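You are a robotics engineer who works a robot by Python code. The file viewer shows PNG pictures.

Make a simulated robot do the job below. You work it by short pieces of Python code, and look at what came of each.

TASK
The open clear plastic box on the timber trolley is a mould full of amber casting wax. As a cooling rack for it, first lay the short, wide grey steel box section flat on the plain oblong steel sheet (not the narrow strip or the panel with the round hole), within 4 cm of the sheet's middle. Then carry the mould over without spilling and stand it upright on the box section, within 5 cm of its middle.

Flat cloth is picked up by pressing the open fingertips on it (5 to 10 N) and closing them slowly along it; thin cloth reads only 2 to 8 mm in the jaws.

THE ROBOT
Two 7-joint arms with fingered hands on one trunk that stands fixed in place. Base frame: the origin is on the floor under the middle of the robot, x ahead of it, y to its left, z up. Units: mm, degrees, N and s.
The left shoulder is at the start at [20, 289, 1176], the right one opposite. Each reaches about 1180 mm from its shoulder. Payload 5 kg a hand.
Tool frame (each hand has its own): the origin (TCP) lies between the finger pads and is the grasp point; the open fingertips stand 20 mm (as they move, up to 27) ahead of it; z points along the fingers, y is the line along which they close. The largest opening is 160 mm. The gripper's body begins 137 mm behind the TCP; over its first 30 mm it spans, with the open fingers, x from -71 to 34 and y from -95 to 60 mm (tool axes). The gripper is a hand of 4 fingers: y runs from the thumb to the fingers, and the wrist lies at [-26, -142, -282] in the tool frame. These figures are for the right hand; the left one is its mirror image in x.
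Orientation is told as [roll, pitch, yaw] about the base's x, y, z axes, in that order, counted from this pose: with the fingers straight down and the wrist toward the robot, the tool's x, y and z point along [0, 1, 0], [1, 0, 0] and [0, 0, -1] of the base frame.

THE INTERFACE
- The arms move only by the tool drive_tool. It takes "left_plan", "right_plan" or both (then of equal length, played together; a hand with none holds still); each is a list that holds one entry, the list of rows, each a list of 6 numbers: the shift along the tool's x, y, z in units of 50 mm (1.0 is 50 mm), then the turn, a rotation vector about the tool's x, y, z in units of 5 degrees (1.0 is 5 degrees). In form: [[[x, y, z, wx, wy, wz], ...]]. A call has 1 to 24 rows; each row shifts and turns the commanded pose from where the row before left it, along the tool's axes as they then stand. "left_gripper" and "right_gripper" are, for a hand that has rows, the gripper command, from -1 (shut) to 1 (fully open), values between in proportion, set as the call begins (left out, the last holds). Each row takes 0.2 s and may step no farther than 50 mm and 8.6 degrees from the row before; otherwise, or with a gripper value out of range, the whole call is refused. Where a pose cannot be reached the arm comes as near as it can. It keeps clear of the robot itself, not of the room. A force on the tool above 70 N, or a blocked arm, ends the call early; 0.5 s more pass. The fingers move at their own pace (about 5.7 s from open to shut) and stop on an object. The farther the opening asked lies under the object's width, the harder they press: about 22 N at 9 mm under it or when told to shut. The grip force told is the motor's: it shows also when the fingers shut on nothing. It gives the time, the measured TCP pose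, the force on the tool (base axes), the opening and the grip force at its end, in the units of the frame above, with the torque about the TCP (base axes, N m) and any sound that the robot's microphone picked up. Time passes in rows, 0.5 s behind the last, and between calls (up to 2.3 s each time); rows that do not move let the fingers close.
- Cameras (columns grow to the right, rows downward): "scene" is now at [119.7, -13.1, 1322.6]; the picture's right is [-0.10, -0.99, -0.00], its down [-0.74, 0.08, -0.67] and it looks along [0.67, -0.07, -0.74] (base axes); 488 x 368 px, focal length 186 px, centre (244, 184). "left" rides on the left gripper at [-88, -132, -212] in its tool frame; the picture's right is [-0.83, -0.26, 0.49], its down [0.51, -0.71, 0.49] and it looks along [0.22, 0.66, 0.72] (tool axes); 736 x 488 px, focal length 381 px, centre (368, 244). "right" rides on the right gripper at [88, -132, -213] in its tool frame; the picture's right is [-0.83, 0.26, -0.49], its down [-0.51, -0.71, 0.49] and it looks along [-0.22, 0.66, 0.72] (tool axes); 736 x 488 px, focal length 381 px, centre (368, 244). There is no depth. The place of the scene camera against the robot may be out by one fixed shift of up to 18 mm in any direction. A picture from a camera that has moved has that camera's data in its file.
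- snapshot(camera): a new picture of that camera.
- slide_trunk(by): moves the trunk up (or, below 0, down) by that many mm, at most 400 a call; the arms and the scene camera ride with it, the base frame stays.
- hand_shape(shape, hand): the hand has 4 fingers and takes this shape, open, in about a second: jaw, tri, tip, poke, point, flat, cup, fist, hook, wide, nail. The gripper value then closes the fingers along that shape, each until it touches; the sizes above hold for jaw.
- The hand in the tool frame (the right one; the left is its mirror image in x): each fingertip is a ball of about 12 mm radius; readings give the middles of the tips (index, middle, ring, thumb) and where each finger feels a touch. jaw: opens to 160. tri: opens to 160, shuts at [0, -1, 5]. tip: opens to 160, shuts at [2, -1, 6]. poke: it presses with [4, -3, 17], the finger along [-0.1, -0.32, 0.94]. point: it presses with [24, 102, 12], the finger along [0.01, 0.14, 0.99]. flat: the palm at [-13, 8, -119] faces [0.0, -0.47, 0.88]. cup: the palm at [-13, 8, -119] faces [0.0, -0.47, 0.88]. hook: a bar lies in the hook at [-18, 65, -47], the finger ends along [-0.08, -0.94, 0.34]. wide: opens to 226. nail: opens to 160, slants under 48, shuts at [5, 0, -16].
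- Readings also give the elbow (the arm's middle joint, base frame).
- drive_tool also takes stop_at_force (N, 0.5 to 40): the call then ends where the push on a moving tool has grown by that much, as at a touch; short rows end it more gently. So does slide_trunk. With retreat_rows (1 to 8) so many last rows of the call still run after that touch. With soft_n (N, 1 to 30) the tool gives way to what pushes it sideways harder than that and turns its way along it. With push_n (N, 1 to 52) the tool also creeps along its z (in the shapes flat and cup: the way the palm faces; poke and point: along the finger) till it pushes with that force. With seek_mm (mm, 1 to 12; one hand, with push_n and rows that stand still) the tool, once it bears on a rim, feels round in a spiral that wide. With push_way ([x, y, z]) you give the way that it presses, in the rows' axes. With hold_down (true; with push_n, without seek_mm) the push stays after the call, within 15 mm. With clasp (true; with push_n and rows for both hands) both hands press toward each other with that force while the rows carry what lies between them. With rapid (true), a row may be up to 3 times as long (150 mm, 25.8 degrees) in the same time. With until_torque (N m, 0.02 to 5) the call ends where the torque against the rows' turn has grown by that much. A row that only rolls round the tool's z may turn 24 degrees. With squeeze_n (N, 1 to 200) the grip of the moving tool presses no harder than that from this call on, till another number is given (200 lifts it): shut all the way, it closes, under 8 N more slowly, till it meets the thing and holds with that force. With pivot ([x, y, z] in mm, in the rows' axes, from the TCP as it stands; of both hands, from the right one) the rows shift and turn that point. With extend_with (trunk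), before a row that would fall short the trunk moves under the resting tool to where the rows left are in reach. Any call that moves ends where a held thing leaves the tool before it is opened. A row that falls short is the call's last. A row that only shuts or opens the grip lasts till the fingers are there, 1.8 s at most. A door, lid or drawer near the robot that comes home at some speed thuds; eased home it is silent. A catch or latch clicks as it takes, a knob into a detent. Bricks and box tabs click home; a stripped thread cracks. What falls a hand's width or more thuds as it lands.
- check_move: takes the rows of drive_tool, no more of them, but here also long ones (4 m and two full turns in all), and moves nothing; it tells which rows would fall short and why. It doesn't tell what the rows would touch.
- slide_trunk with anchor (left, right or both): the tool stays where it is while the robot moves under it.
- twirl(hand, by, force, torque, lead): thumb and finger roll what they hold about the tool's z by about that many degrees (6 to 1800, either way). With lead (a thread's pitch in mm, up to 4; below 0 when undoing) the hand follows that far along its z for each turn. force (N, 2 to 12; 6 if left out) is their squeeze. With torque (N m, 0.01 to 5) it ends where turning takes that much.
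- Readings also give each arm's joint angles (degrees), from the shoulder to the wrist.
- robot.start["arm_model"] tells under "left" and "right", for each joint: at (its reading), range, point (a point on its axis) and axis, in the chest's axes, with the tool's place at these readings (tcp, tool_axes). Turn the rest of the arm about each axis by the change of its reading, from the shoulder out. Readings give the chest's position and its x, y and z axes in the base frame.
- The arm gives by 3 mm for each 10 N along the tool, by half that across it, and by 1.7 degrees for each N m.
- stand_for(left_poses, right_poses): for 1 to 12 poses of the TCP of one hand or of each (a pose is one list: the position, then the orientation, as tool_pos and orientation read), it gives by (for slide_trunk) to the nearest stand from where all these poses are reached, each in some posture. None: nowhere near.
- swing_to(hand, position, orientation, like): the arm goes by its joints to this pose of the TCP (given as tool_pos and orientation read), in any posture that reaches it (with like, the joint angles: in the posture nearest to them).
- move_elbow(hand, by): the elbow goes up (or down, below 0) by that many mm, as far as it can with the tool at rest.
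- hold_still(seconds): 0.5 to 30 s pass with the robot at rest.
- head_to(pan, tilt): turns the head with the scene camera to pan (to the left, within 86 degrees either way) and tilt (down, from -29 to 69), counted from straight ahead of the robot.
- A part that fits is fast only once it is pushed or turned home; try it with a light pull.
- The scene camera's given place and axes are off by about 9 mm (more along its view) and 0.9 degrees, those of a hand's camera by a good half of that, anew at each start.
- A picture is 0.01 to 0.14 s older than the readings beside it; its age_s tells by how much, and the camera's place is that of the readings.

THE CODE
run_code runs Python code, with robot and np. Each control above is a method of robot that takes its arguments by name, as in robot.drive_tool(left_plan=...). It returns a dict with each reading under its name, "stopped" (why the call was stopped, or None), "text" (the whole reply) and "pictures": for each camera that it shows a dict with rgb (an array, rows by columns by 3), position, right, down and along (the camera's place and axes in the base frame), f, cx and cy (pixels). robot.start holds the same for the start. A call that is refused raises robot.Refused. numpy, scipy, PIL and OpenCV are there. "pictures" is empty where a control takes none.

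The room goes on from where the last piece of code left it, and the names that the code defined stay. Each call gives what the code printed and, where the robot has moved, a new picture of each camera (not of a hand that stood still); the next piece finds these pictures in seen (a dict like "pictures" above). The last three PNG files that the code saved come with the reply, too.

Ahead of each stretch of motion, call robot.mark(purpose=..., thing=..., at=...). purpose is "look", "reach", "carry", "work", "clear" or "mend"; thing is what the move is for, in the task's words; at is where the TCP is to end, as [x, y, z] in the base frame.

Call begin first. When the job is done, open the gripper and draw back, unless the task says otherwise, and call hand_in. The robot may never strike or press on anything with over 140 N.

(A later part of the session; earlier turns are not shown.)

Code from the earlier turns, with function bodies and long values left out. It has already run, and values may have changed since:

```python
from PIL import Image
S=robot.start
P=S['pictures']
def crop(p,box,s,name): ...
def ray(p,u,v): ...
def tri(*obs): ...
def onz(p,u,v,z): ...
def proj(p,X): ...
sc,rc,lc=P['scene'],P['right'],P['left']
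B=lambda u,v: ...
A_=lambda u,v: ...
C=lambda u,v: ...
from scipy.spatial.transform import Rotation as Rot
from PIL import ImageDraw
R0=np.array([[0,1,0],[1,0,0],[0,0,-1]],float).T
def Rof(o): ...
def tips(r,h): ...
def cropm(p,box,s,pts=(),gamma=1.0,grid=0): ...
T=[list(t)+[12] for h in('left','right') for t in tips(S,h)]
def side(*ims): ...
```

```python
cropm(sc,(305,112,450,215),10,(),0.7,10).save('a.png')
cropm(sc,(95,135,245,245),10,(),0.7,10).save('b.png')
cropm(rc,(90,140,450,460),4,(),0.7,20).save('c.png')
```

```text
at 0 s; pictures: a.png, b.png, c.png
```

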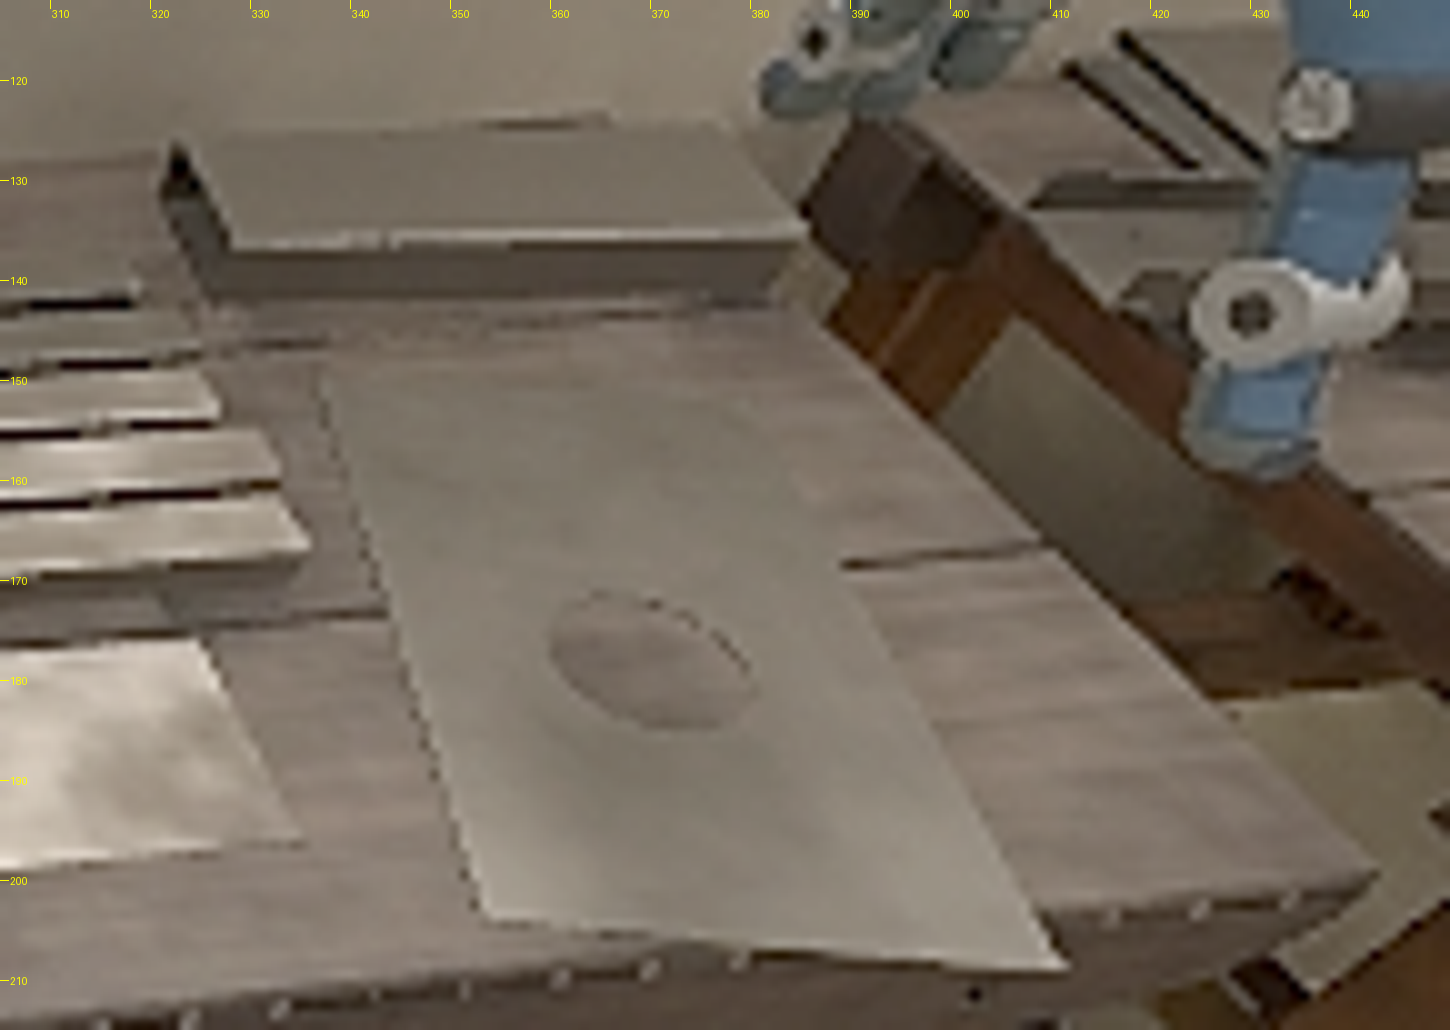

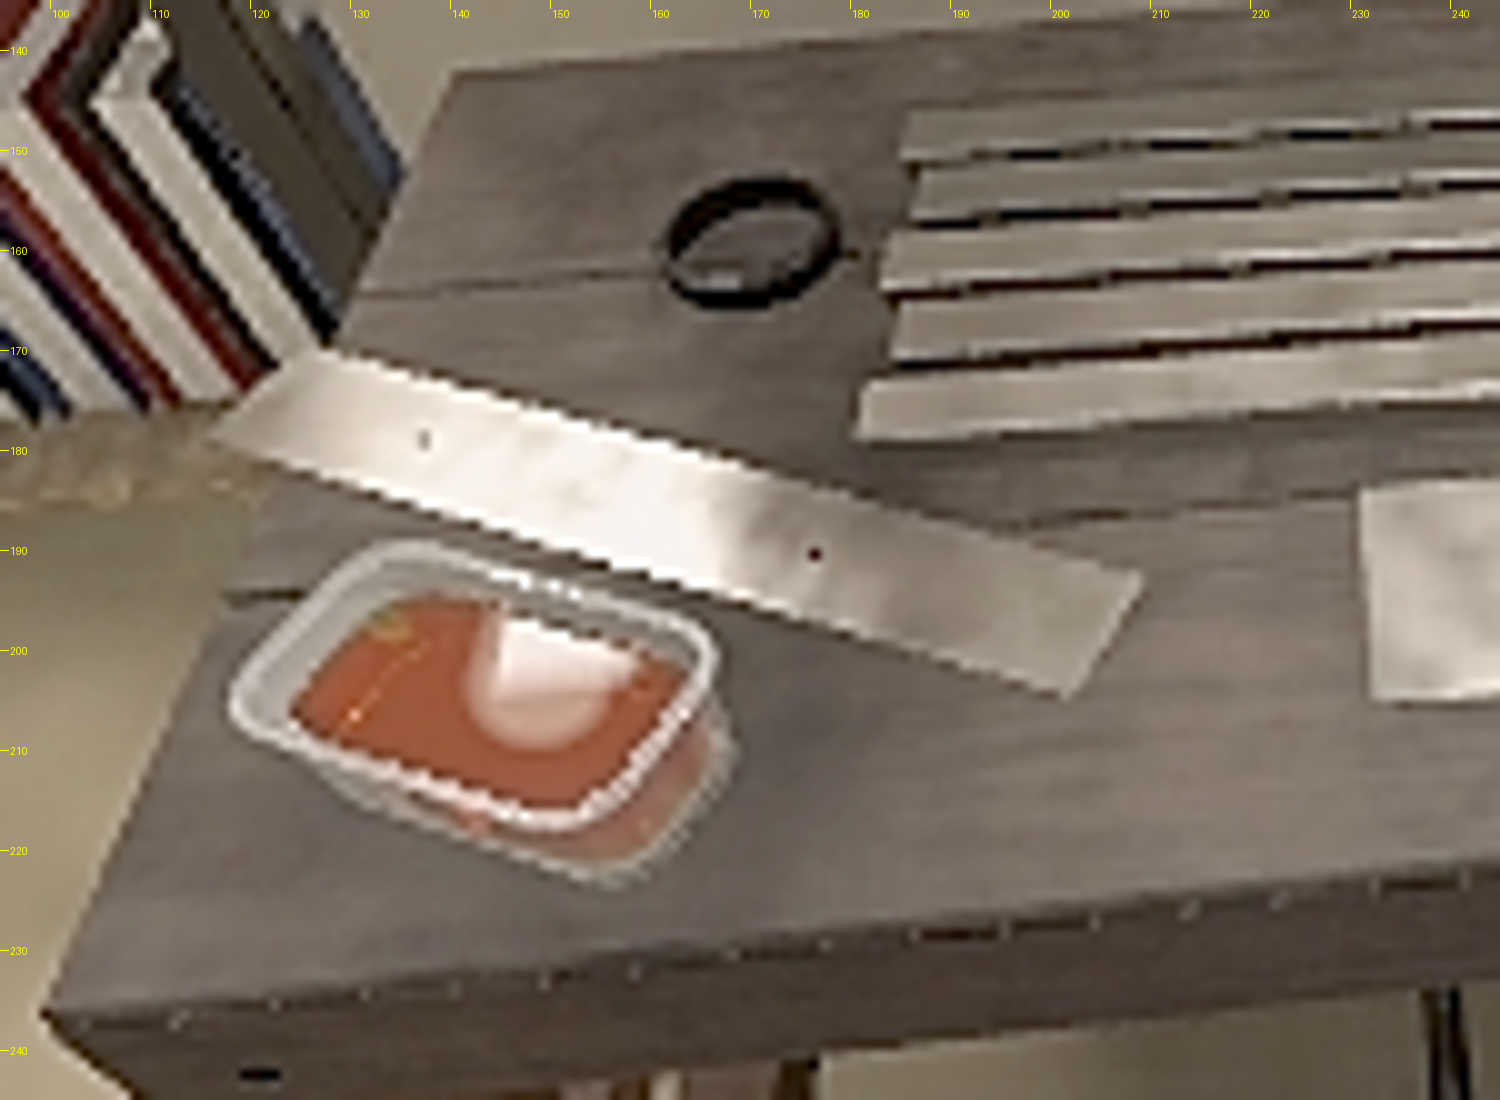

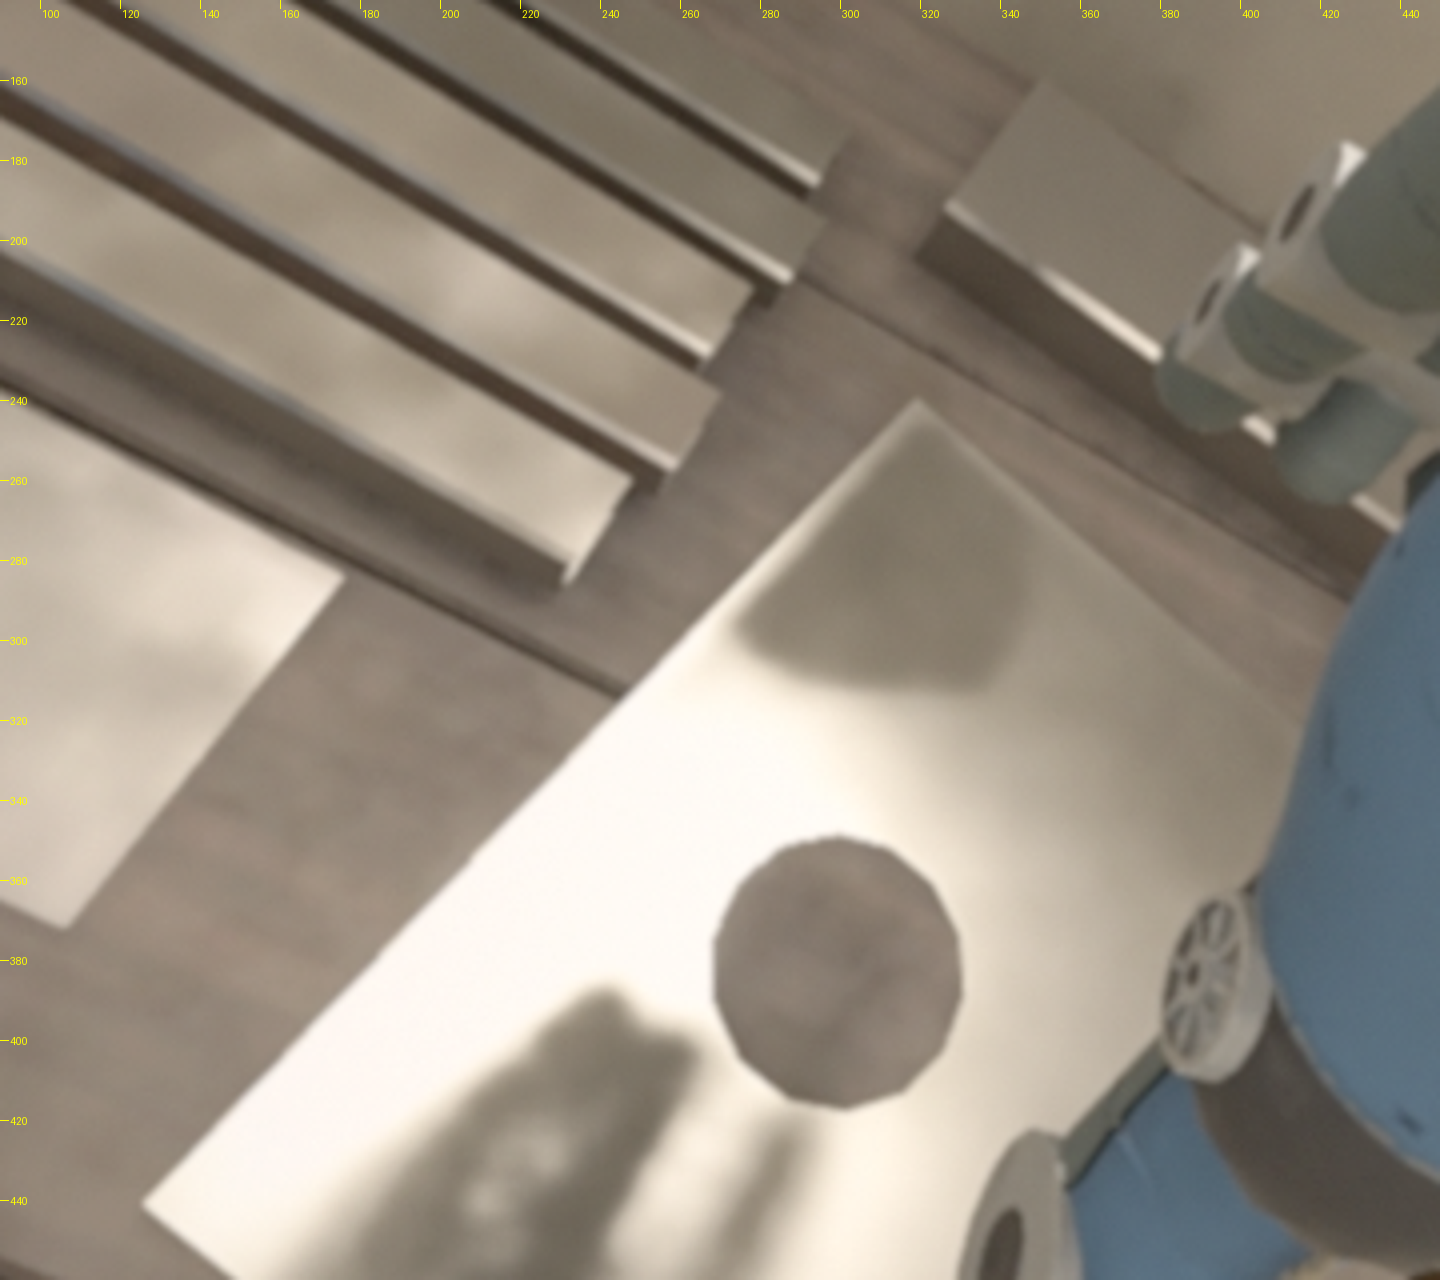

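```python
from scipy.optimize import least_squares
CN=['scene','right','left']
def camM(p): 
    M=np.array([p['right'],p['down'],p['along']],float).T
    U,_,Vt=np.linalg.svd(M);return U@Vt
def cproj(p,c,X):
    M=camM(p);o=p['position']+M@c[:3];M=M@Rot.from_rotvec(np.radians(c[3:6])).as_matrix()
    d=(np.array(X,float)-o)@M;x=d[...,:2]/d[...,2:3];x=x*(1+c[6]*(x**2).sum(-1,keepdims=True))
    return x*p['f']+[p['cx'],p['cy']]
def cray(p,c,u,v):
    M=camM(p);o=p['position']+M@c[:3];M=M@Rot.from_rotvec(np.radians(c[3:6])).as_matrix()
    xd=(np.array([u,v])-[p['cx'],p['cy']])/p['f'];x=xd.copy()
    for i in range(30): x=xd/(1+c[6]*(x@x))
    d=M@np.r_[x,1];return o,d/np.linalg.norm(d)
def conz(n,p,u,v,z):
    o,d=cray(p,CAL[n],u,v);return (o+d*(z-o[2])/d[2]).round(1)
tl,tr=tips(S,'left'),tips(S,'right')
KN=[('scene',sc,tl[2],(194.5,99.0),.8),('scene',sc,tl[0],(210.3,99.6),.8),('scene',sc,tl[3],(206.4,126.2),.8),
('scene',sc,tr[0],(384.2,120.6),.8),('scene',sc,tr[1],(392.2,120.3),.8),('scene',sc,tr[2],(401.3,117.6),.8),('scene',sc,tr[3],(429.5,155.4),1.2),
('right',rc,tr[0],(392.5,234),2),('right',rc,tr[1],(421.7,252.5),2),('left',lc,tl[0],(350,220.7),2),('left',lc,tl[1],(322.3,239.2),2)]
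# name: (level, obs)
PT={'shFR':('t',[('scene',sc,325.0,175.9),('right',rc,176.5,284)]),
'shNR':('t',[('scene',sc,335.2,196.0),('right',rc,106.3,372.5)]),
'paFL':('t',[('scene',sc,337.0,148.8),('right',rc,319.3,239.3)]),
'paNL':('t',[('scene',sc,353.2,203.9),('right',rc,125.3,441)]),
'hole':('t',[('scene',sc,370.0,177.9),('right',rc,299.5,382.7)]),
'seam':('t',[('scene',sc,343.8,173.1),('right',rc,246.3,313.8)]),
'shFL':('t',[('scene',sc,231.0,184.0),('left',lc,572,472.5)]),
'bxTNL':('b',[('scene',sc,328.2,136.6),('right',rc,326.3,191.3)]),
'bxTFL':('b',[('scene',sc,323.0,125.7),('right',rc,351.3,159.8)]),
'bxBNL':('t',[('scene',sc,326.0,142.2),('right',rc,318.5,204.3)]),
'b1N':('r',[('scene',sc,336.3,166.8),('right',rc,232.5,282)]),
'b1F':('r',[('scene',sc,332.7,161.5),('right',rc,248.5,260)]),
'b2N':('r',[('scene',sc,333.5,159.6),('right',rc,259.2,257.5)]),
'b2F':('r',[('scene',sc,331,154.6),('right',rc,270.5,238)]),
'b3N':('r',[('scene',sc,327.3,153.7),('right',rc,267.3,229.5)]),
}
LV={'t':770.,'b':800.,'r':790.}
def BA(k1s=0.03,verbose=True,extra=None):
    global CAL,PX,LVo
    names=list(PT);lv=list(LV)
    x0=np.r_[np.zeros(21),[LV[k] for k in lv]]
    for n in names:
        l,ob=PT[n];c,p,u,v=ob[0];x0=np.r_[x0,onz(p,u,v,LV.get(l,800))]
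    def un(x): return {n:x[7*i:7*i+7] for i,n in enumerate(CN)},dict(zip(lv,x[21:21+len(lv)])),dict(zip(names,x[21+len(lv):].reshape(-1,3)))
    def f(x):
        C,L,X=un(x);r=[]
        r+=list(C['scene']/[10,10,12,.7,.7,.7,k1s])
        for h in('right','left'): r+=list(C[h]/[3.5,3.5,4.5,.45,.45,.45,k1s])
        for c,p,Xk,uv,s in KN: r+=list((cproj(p,C[c],Xk)-uv)/s)
        for n in names:
            l,ob=PT[n]
            if l in L: r.append((X[n][2]-L[l])/1.0)
            for c,p,u,v in ob: r+=list((cproj(p,C[c],X[n])-[u,v])/(0.5 if c=='scene' else 1.0))
        if extra: r+=list(extra(C,L,X))
        return np.array(r)
    s=least_squares(f,x0,loss='soft_l1');CAL,LVo,PX=un(s.x)
    cov=np.linalg.inv(s.jac.T@s.jac);sd=np.sqrt(np.diag(cov))
    if verbose:
        print('cost',s.cost,len(s.fun),'max',np.abs(s.fun).max())
        for n in CN:print(n,CAL[n].round(3))
        print({k:round(v,1) for k,v in LVo.items()},sd[21:21+len(lv)].round(1))
        for n in names:print(n,PX[n].round(1),[ (cproj(p,CAL[c],PX[n])-[u,v]).round(1).tolist() for c,p,u,v in PT[n][1]])
np.set_printoptions(suppress=True,linewidth=160)
BA()
zt=LVo['t'];zb=LVo['b']
for n,u,v,z in [('shNL',232.3,205.2,zt),('tabFL',140.5,142.3,zt),('tabNL',99.3,236.2,zt),('tabNR',443,199,zt),('tabFR',365.5,123.3,zt),('bxTNR',385.6,135.3,zb),('bxTFR',377,124.4,zb),('bxBNR',382,141.5,zt)]:
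    print(n,conz('scene',sc,u,v,z))
```

```text
cost 9.34779074768241 118 max 1.700679639315359
scene [ 1.926  3.593 12.103 -1.19  -0.606  1.117  0.012]
right [-4.301 -2.427  2.687  0.063 -0.076  0.031  0.009]
left [-1.495  4.113 -1.875 -0.5   -0.072  0.086 -0.025]
{'t': np.float64(726.5), 'b': np.float64(761.0), 'r': np.float64(747.9)} [5.1 6.1 5.2]
shFR [ 634.1 -406.9  726.5] [[-0.1, -0.1], [0.0, 0.2]]
shNR [ 525.  -404.6  726.3] [[0.3, 0.0], [-0.1, -0.2]]
paFL [ 797.3 -531.4  726.7] [[-0.5, 0.4], [0.5, 0.2]]
paNL [ 481.4 -453.9  726.4] [[0.2, 0.0], [-0.1, -0.2]]
hole [ 595.6 -584.5  726.5] [[0.0, 0.4], [0.1, -0.3]]
seam [ 640.3 -491.8  726.5] [[-0.3, -0.3], [0.1, 0.5]]
shFL [641.4  -6.1 726.3] [[0.0, -0.2], [0.0, 0.1]]
bxTNL [ 856.9 -503.6  761. ] [[0.0, -0.0], [-0.0, 0.0]]
bxTFL [ 953.3 -515.5  761. ] [[-0.0, 0.0], [0.0, 0.0]]
bxBNL [ 858.2 -504.8  726.4] [[0.2, -0.0], [-0.1, -0.2]]
b1N [ 658.  -458.9  748.1] [[-0.2, 0.3], [0.3, 0.1]]
b1F [ 694.4 -460.5  747.8] [[0.1, -0.1], [-0.1, 0.0]]
b2N [ 705.4 -469.7  747.7] [[0.2, -0.0], [-0.2, -0.2]]
b2F [ 739.3 -469.8  748. ] [[-0.4, -0.0], [0.2, 0.4]]
b3N [ 749.3 -459.6  747.7] [[0.2, -0.2], [-0.3, -0.1]]
shNL [532.8  -3.8 726.5]
tabFL [992.6 446.6 726.5]
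tabNL [464.1 452.5 726.5]
tabNR [ 461.8 -788.6  726.5]
tabFR [ 992.8 -786.8  726.5]
bxTNR [ 825.9 -778.3  761. ]
bxTFR [ 922.6 -792.9  761. ]
bxBNR [ 823.3 -777.9  726.5]
at 0 s; pictures: none, as the robot has not moved
```

```python
def view(n,p,box,s,pts=(),lines=(),gamma=0.7,grid=10):
    im=cropm(p,box,s,(),gamma,grid);d=ImageDraw.Draw(im)
    f=lambda X:tuple((cproj(p,CAL[n],X)-box[:2])*s)
    for X in pts:
        u,v=f(X[:3]);rr=3
        if len(X)>3: rr=X[3]*p['f']/((np.array(X[:3])-p['position'])@p['along'])*s
        d.ellipse([u-rr,v-rr,u+rr,v+rr],outline=(0,255,0))
    for L in lines: d.line([f(X) for X in L],fill=(0,255,255))
    return im
Ls=[[(x,y,0) for y in np.linspace(-2600,1500,40)] for x in(1000,1100)]
view('scene',sc,(360,90,488,260),7,lines=Ls,gamma=0.5).save('a.png')
view('scene',sc,(0,0,488,368),3,lines=Ls,gamma=0.6,grid=50).save('b.png')
view('right',rc,(0,0,736,488),2,lines=[[(x,y,0) for y in np.linspace(-2000,0,40)] for x in(1000,1100)],gamma=0.6,grid=50).save('c.png')
print(robot.stand_for(right_poses=[[890,-640,757,0,0,-7],[890,-640,850,0,0,-7],[583,-197,760,0,0,0],[583,-197,850,0,0,0]],left_poses=[[550,330,770,0,0,-25],[583,-210,810,0,0,0],[583,-210,900,0,0,0]]))
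```

```text
{'stopped': None, 'text': 'by: -100.0', 'by': -100.0, 'pictures': {}}
at 0 s; pictures: scene, a.png, b.png, c.png
```

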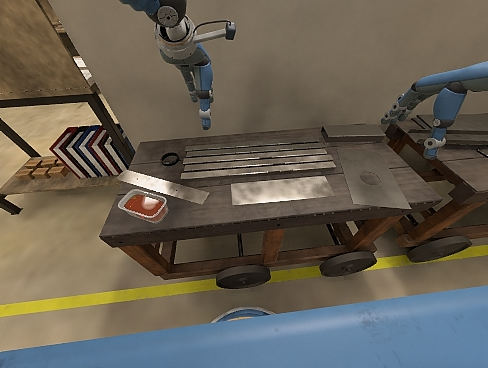

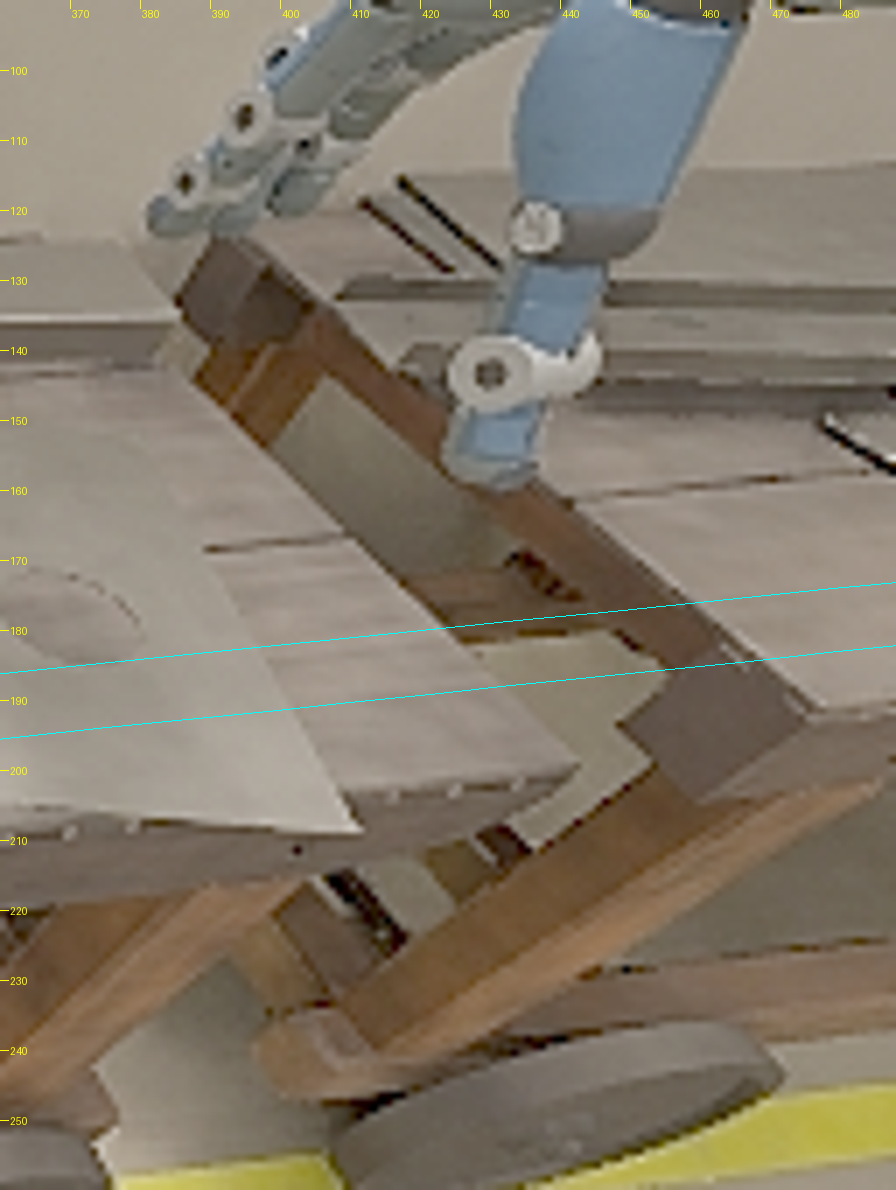

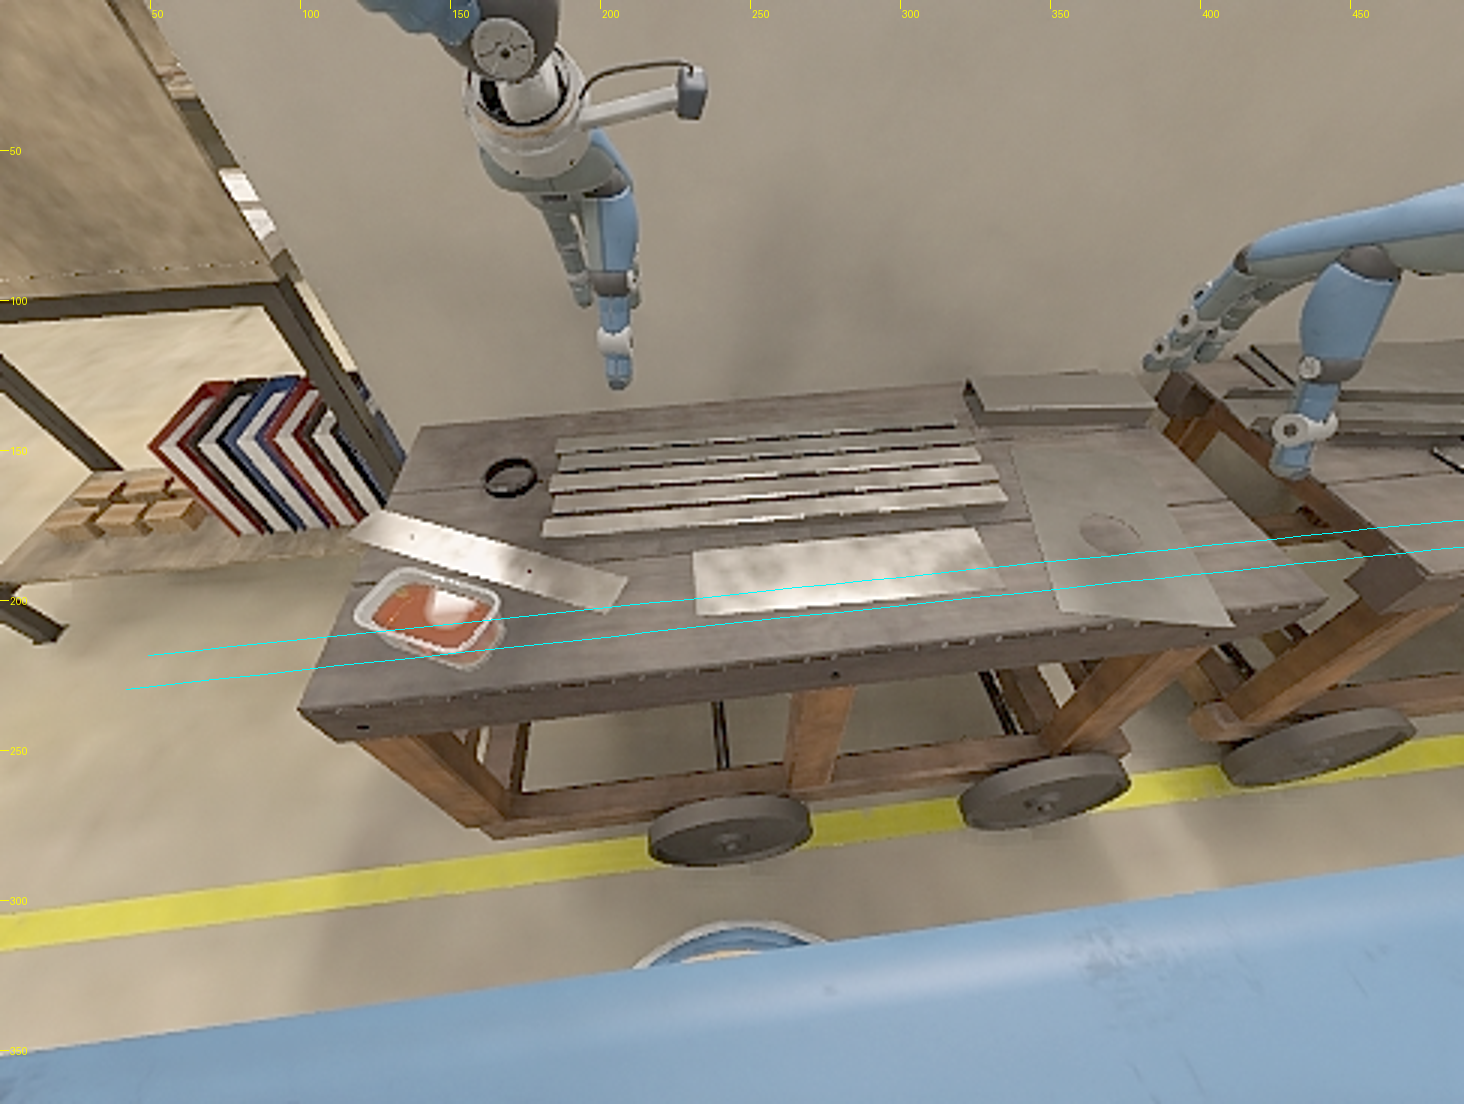

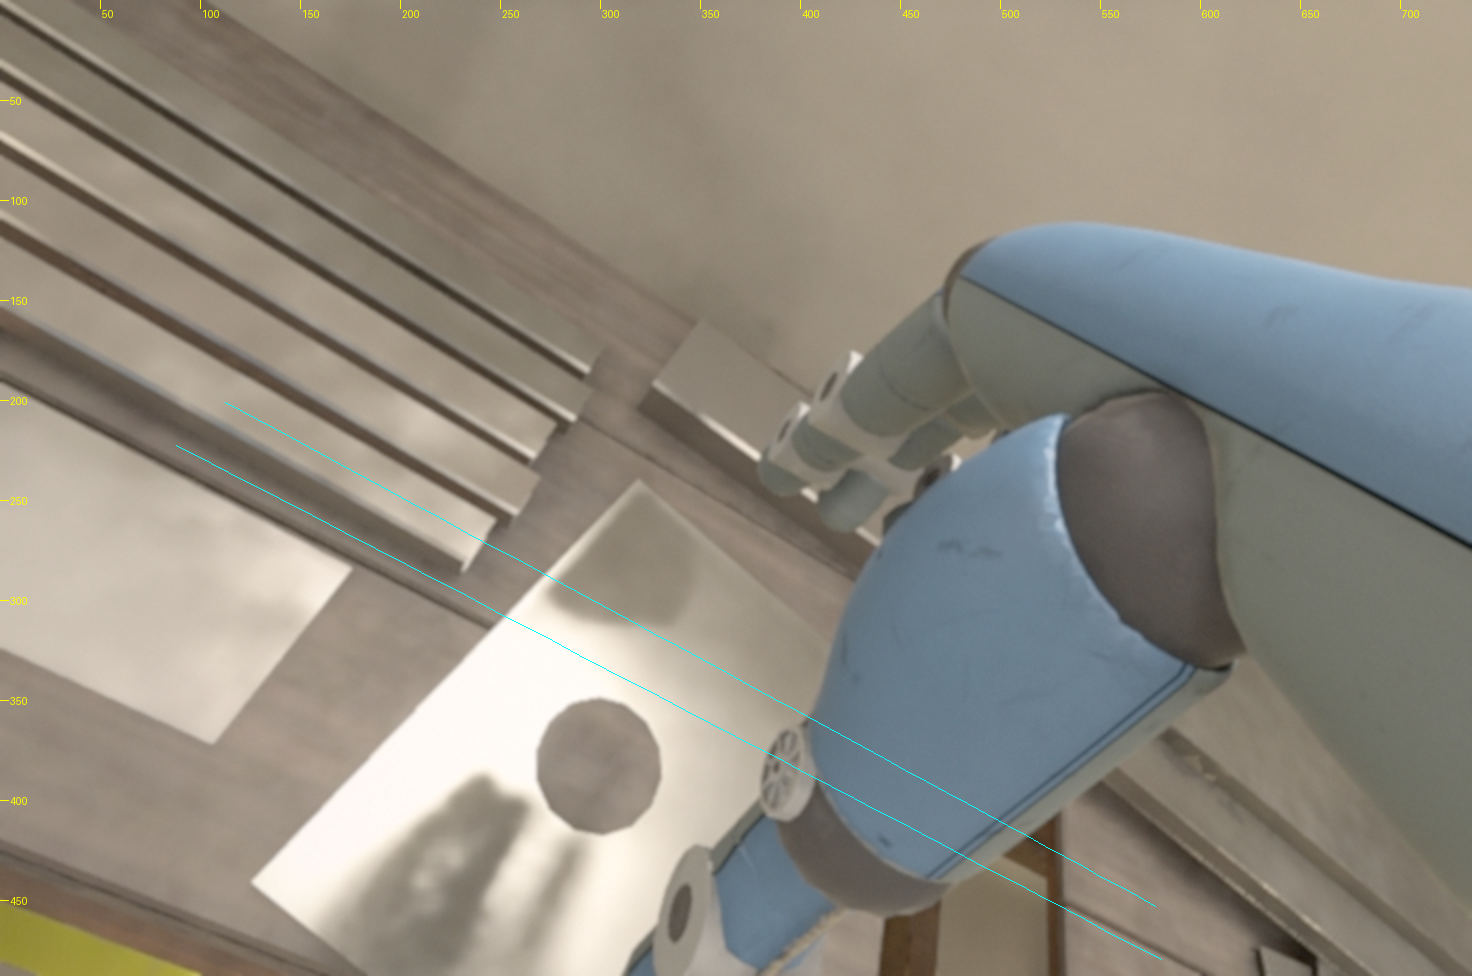

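```python
from scipy.spatial.transform import Slerp
from scipy.interpolate import CubicSpline, PchipInterpolator
LAST=S
def pose(h,r=None):
    r=r or LAST;return np.array(r[h+'_tool_pos'],float),Rof(r[h+'_orientation'])
def rows_from(p0,R0_,poses):
    rows=[];p,R=p0,R0_
    for q,Q in poses:
        rows.append(list(map(float,np.r_[R.T@(q-p)/50,np.degrees(Rot.from_matrix(R.T@Q).as_rotvec())/5])));p,R=q,Q
    return rows
def bez(C,s):
    C=[np.array(c,float) for c in C]
    while len(C)>1: C=[a*(1-s)+b*s for a,b in zip(C[:-1],C[1:])]
    return C[0]
def path(p0,Ra,ctrl,o1,n,ease=True):
    C=[p0]+list(ctrl);ss=np.linspace(0,1,400);pts=np.array([bez(C,s) for s in ss])
    L=np.r_[0,np.cumsum(np.linalg.norm(np.diff(pts,axis=0),axis=1)+1e-9)];L/=L[-1]
    Rb=Rof(o1) if np.ndim(o1)==1 else o1
    sl=Slerp([0,1],Rot.from_matrix([Ra,Rb]));out=[]
    for i in range(1,n+1):
        t=i/n;e=(1-np.cos(np.pi*t))/2 if ease else t
        out.append((bez(C,np.interp(e,L,ss)),sl(min(e,1)).as_matrix()))
    return out
def plan(h,ctrl,o1,n,ease=True,frm=None):
    p,R=frm or pose(h);return rows_from(p,R,path(p,R,ctrl,o1,n,ease))
def gv(w): return w/80-1
print(robot.check_move(right_plan=[plan('right',[[890,-640,900],[890,-640,757]],[0,0,-7],20)])['text'])
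for kw in [dict(right_poses=[[890,-640,757,0,0,-7]]),dict(right_poses=[[583,-197,757,0,0,0]]),dict(left_poses=[[550,330,770,0,0,-25]]),dict(left_poses=[[583,-210,800,0,0,0]])]:
    print(kw,robot.stand_for(**kw)['text'])
```

```text
every row is in reach
right fingertips at the last pose, as now bent (base frame): [[981.0, -640.0, 754.0], [978.0, -670.0, 753.0], [975.0, -699.0, 759.0], [797.0, -629.0, 756.0]]
{'right_poses': [[890, -640, 757, 0, 0, -7]]} by: -100.0
{'right_poses': [[583, -197, 757, 0, 0, 0]]} by: 0.0
{'left_poses': [[550, 330, 770, 0, 0, -25]]} by: 0.0
{'left_poses': [[583, -210, 800, 0, 0, 0]]} by: 0.0
at 0 s; pictures: scene
```

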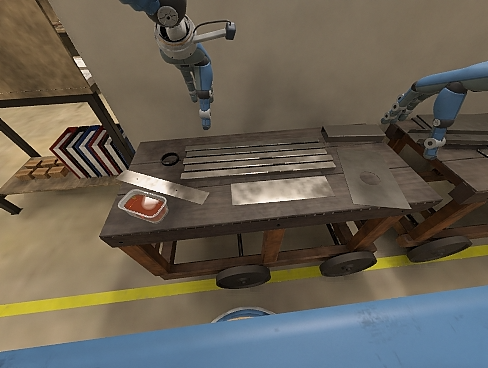

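```python
CMD={h:pose(h,S) for h in('left','right')}
def brief(r,h):
    print('t',r['t'],'stopped',r['stopped'])
    for l in r['text'].split('\n'):
        if not l.startswith('left' if h=='right' else 'right') and not l.startswith(('t:','chest axes','head')): print(' ',l)
def go(h,ctrl,o,n,g=None,ease=True,tail=0,**kw):
    global LAST
    rows=plan(h,ctrl,o,n,ease,frm=CMD[h])+[[0.]*6]*tail
    a={h+'_plan':[rows]}
    if g is not None:a[h+'_gripper']=g
    r=robot.drive_tool(**a,**kw);LAST=r
    CMD[h]=pose(h,r) if r['stopped'] else (np.array(ctrl[-1],float),Rof(o))
    brief(r,h);return r
robot.mark(purpose='reach',thing='grey steel box section',at=[890,-640,757])
r1=go('right',[[850,-632,925],[887,-640,815]],[0,0,-7],16,g=gv(134))
```

```text
t 3.6 stopped None
  right_tool_pos: [887.8, -640.4, 815.0]
  right_orientation: [-0.2, 0.3, -6.8]
  right_ft_force: [0.1, 0.4, -0.1]
  right_wrist_torque: [-0.03, -0.03, -0.02]
  right_gripper_width: 135.6
  right_grip_force: 0.0
  right_shape: jaw
  right_fingertips: [[10.3, 78.7, 6.4], [-18.8, 79.4, 5.7], [-48.1, 80.3, 0.0], [0.0, -80.0, 4.6]]
  right_joint angles: [103.9, 9.2, -45.7, 52.6, -96.7, 40.7, 117.7]
  right_elbow: [450.2, -385.2, 1255.3]
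  right joints allow a turn about the tool's z of: [30.0, -20.0]
  trunk travel left (down, up): [-178.0, 512.0]
  chest position: [9.9, -2.8, 1175.7]
at 4 s; pictures: scene, right
```

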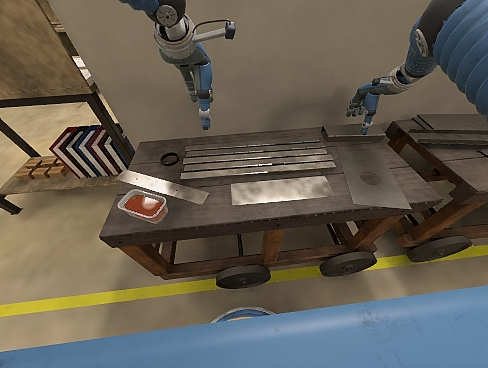

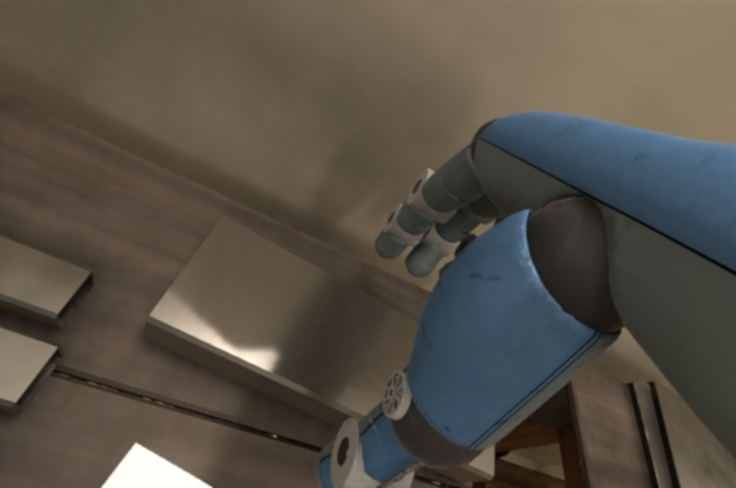

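```python
sc1,rc1=seen['scene'],seen['right']
top=[PX['bxTNL'],PX['bxTFL'],[922.6,-792.9,761],[825.9,-778.3,761],PX['bxTNL']]
T1=[list(t)+[12] for t in tips(r1,'right')]
view('right',rc1,(0,190,300,488),5,pts=top+[PX['bxBNL'],PX['paFL']]).save('a.png')
view('right',rc1,(290,200,590,488),5,pts=top+T1).save('b.png')
view('scene',sc1,(310,85,410,160),12,pts=top+T1).save('c.png')
```

```text
at 4 s; pictures: a.png, b.png, c.png
```

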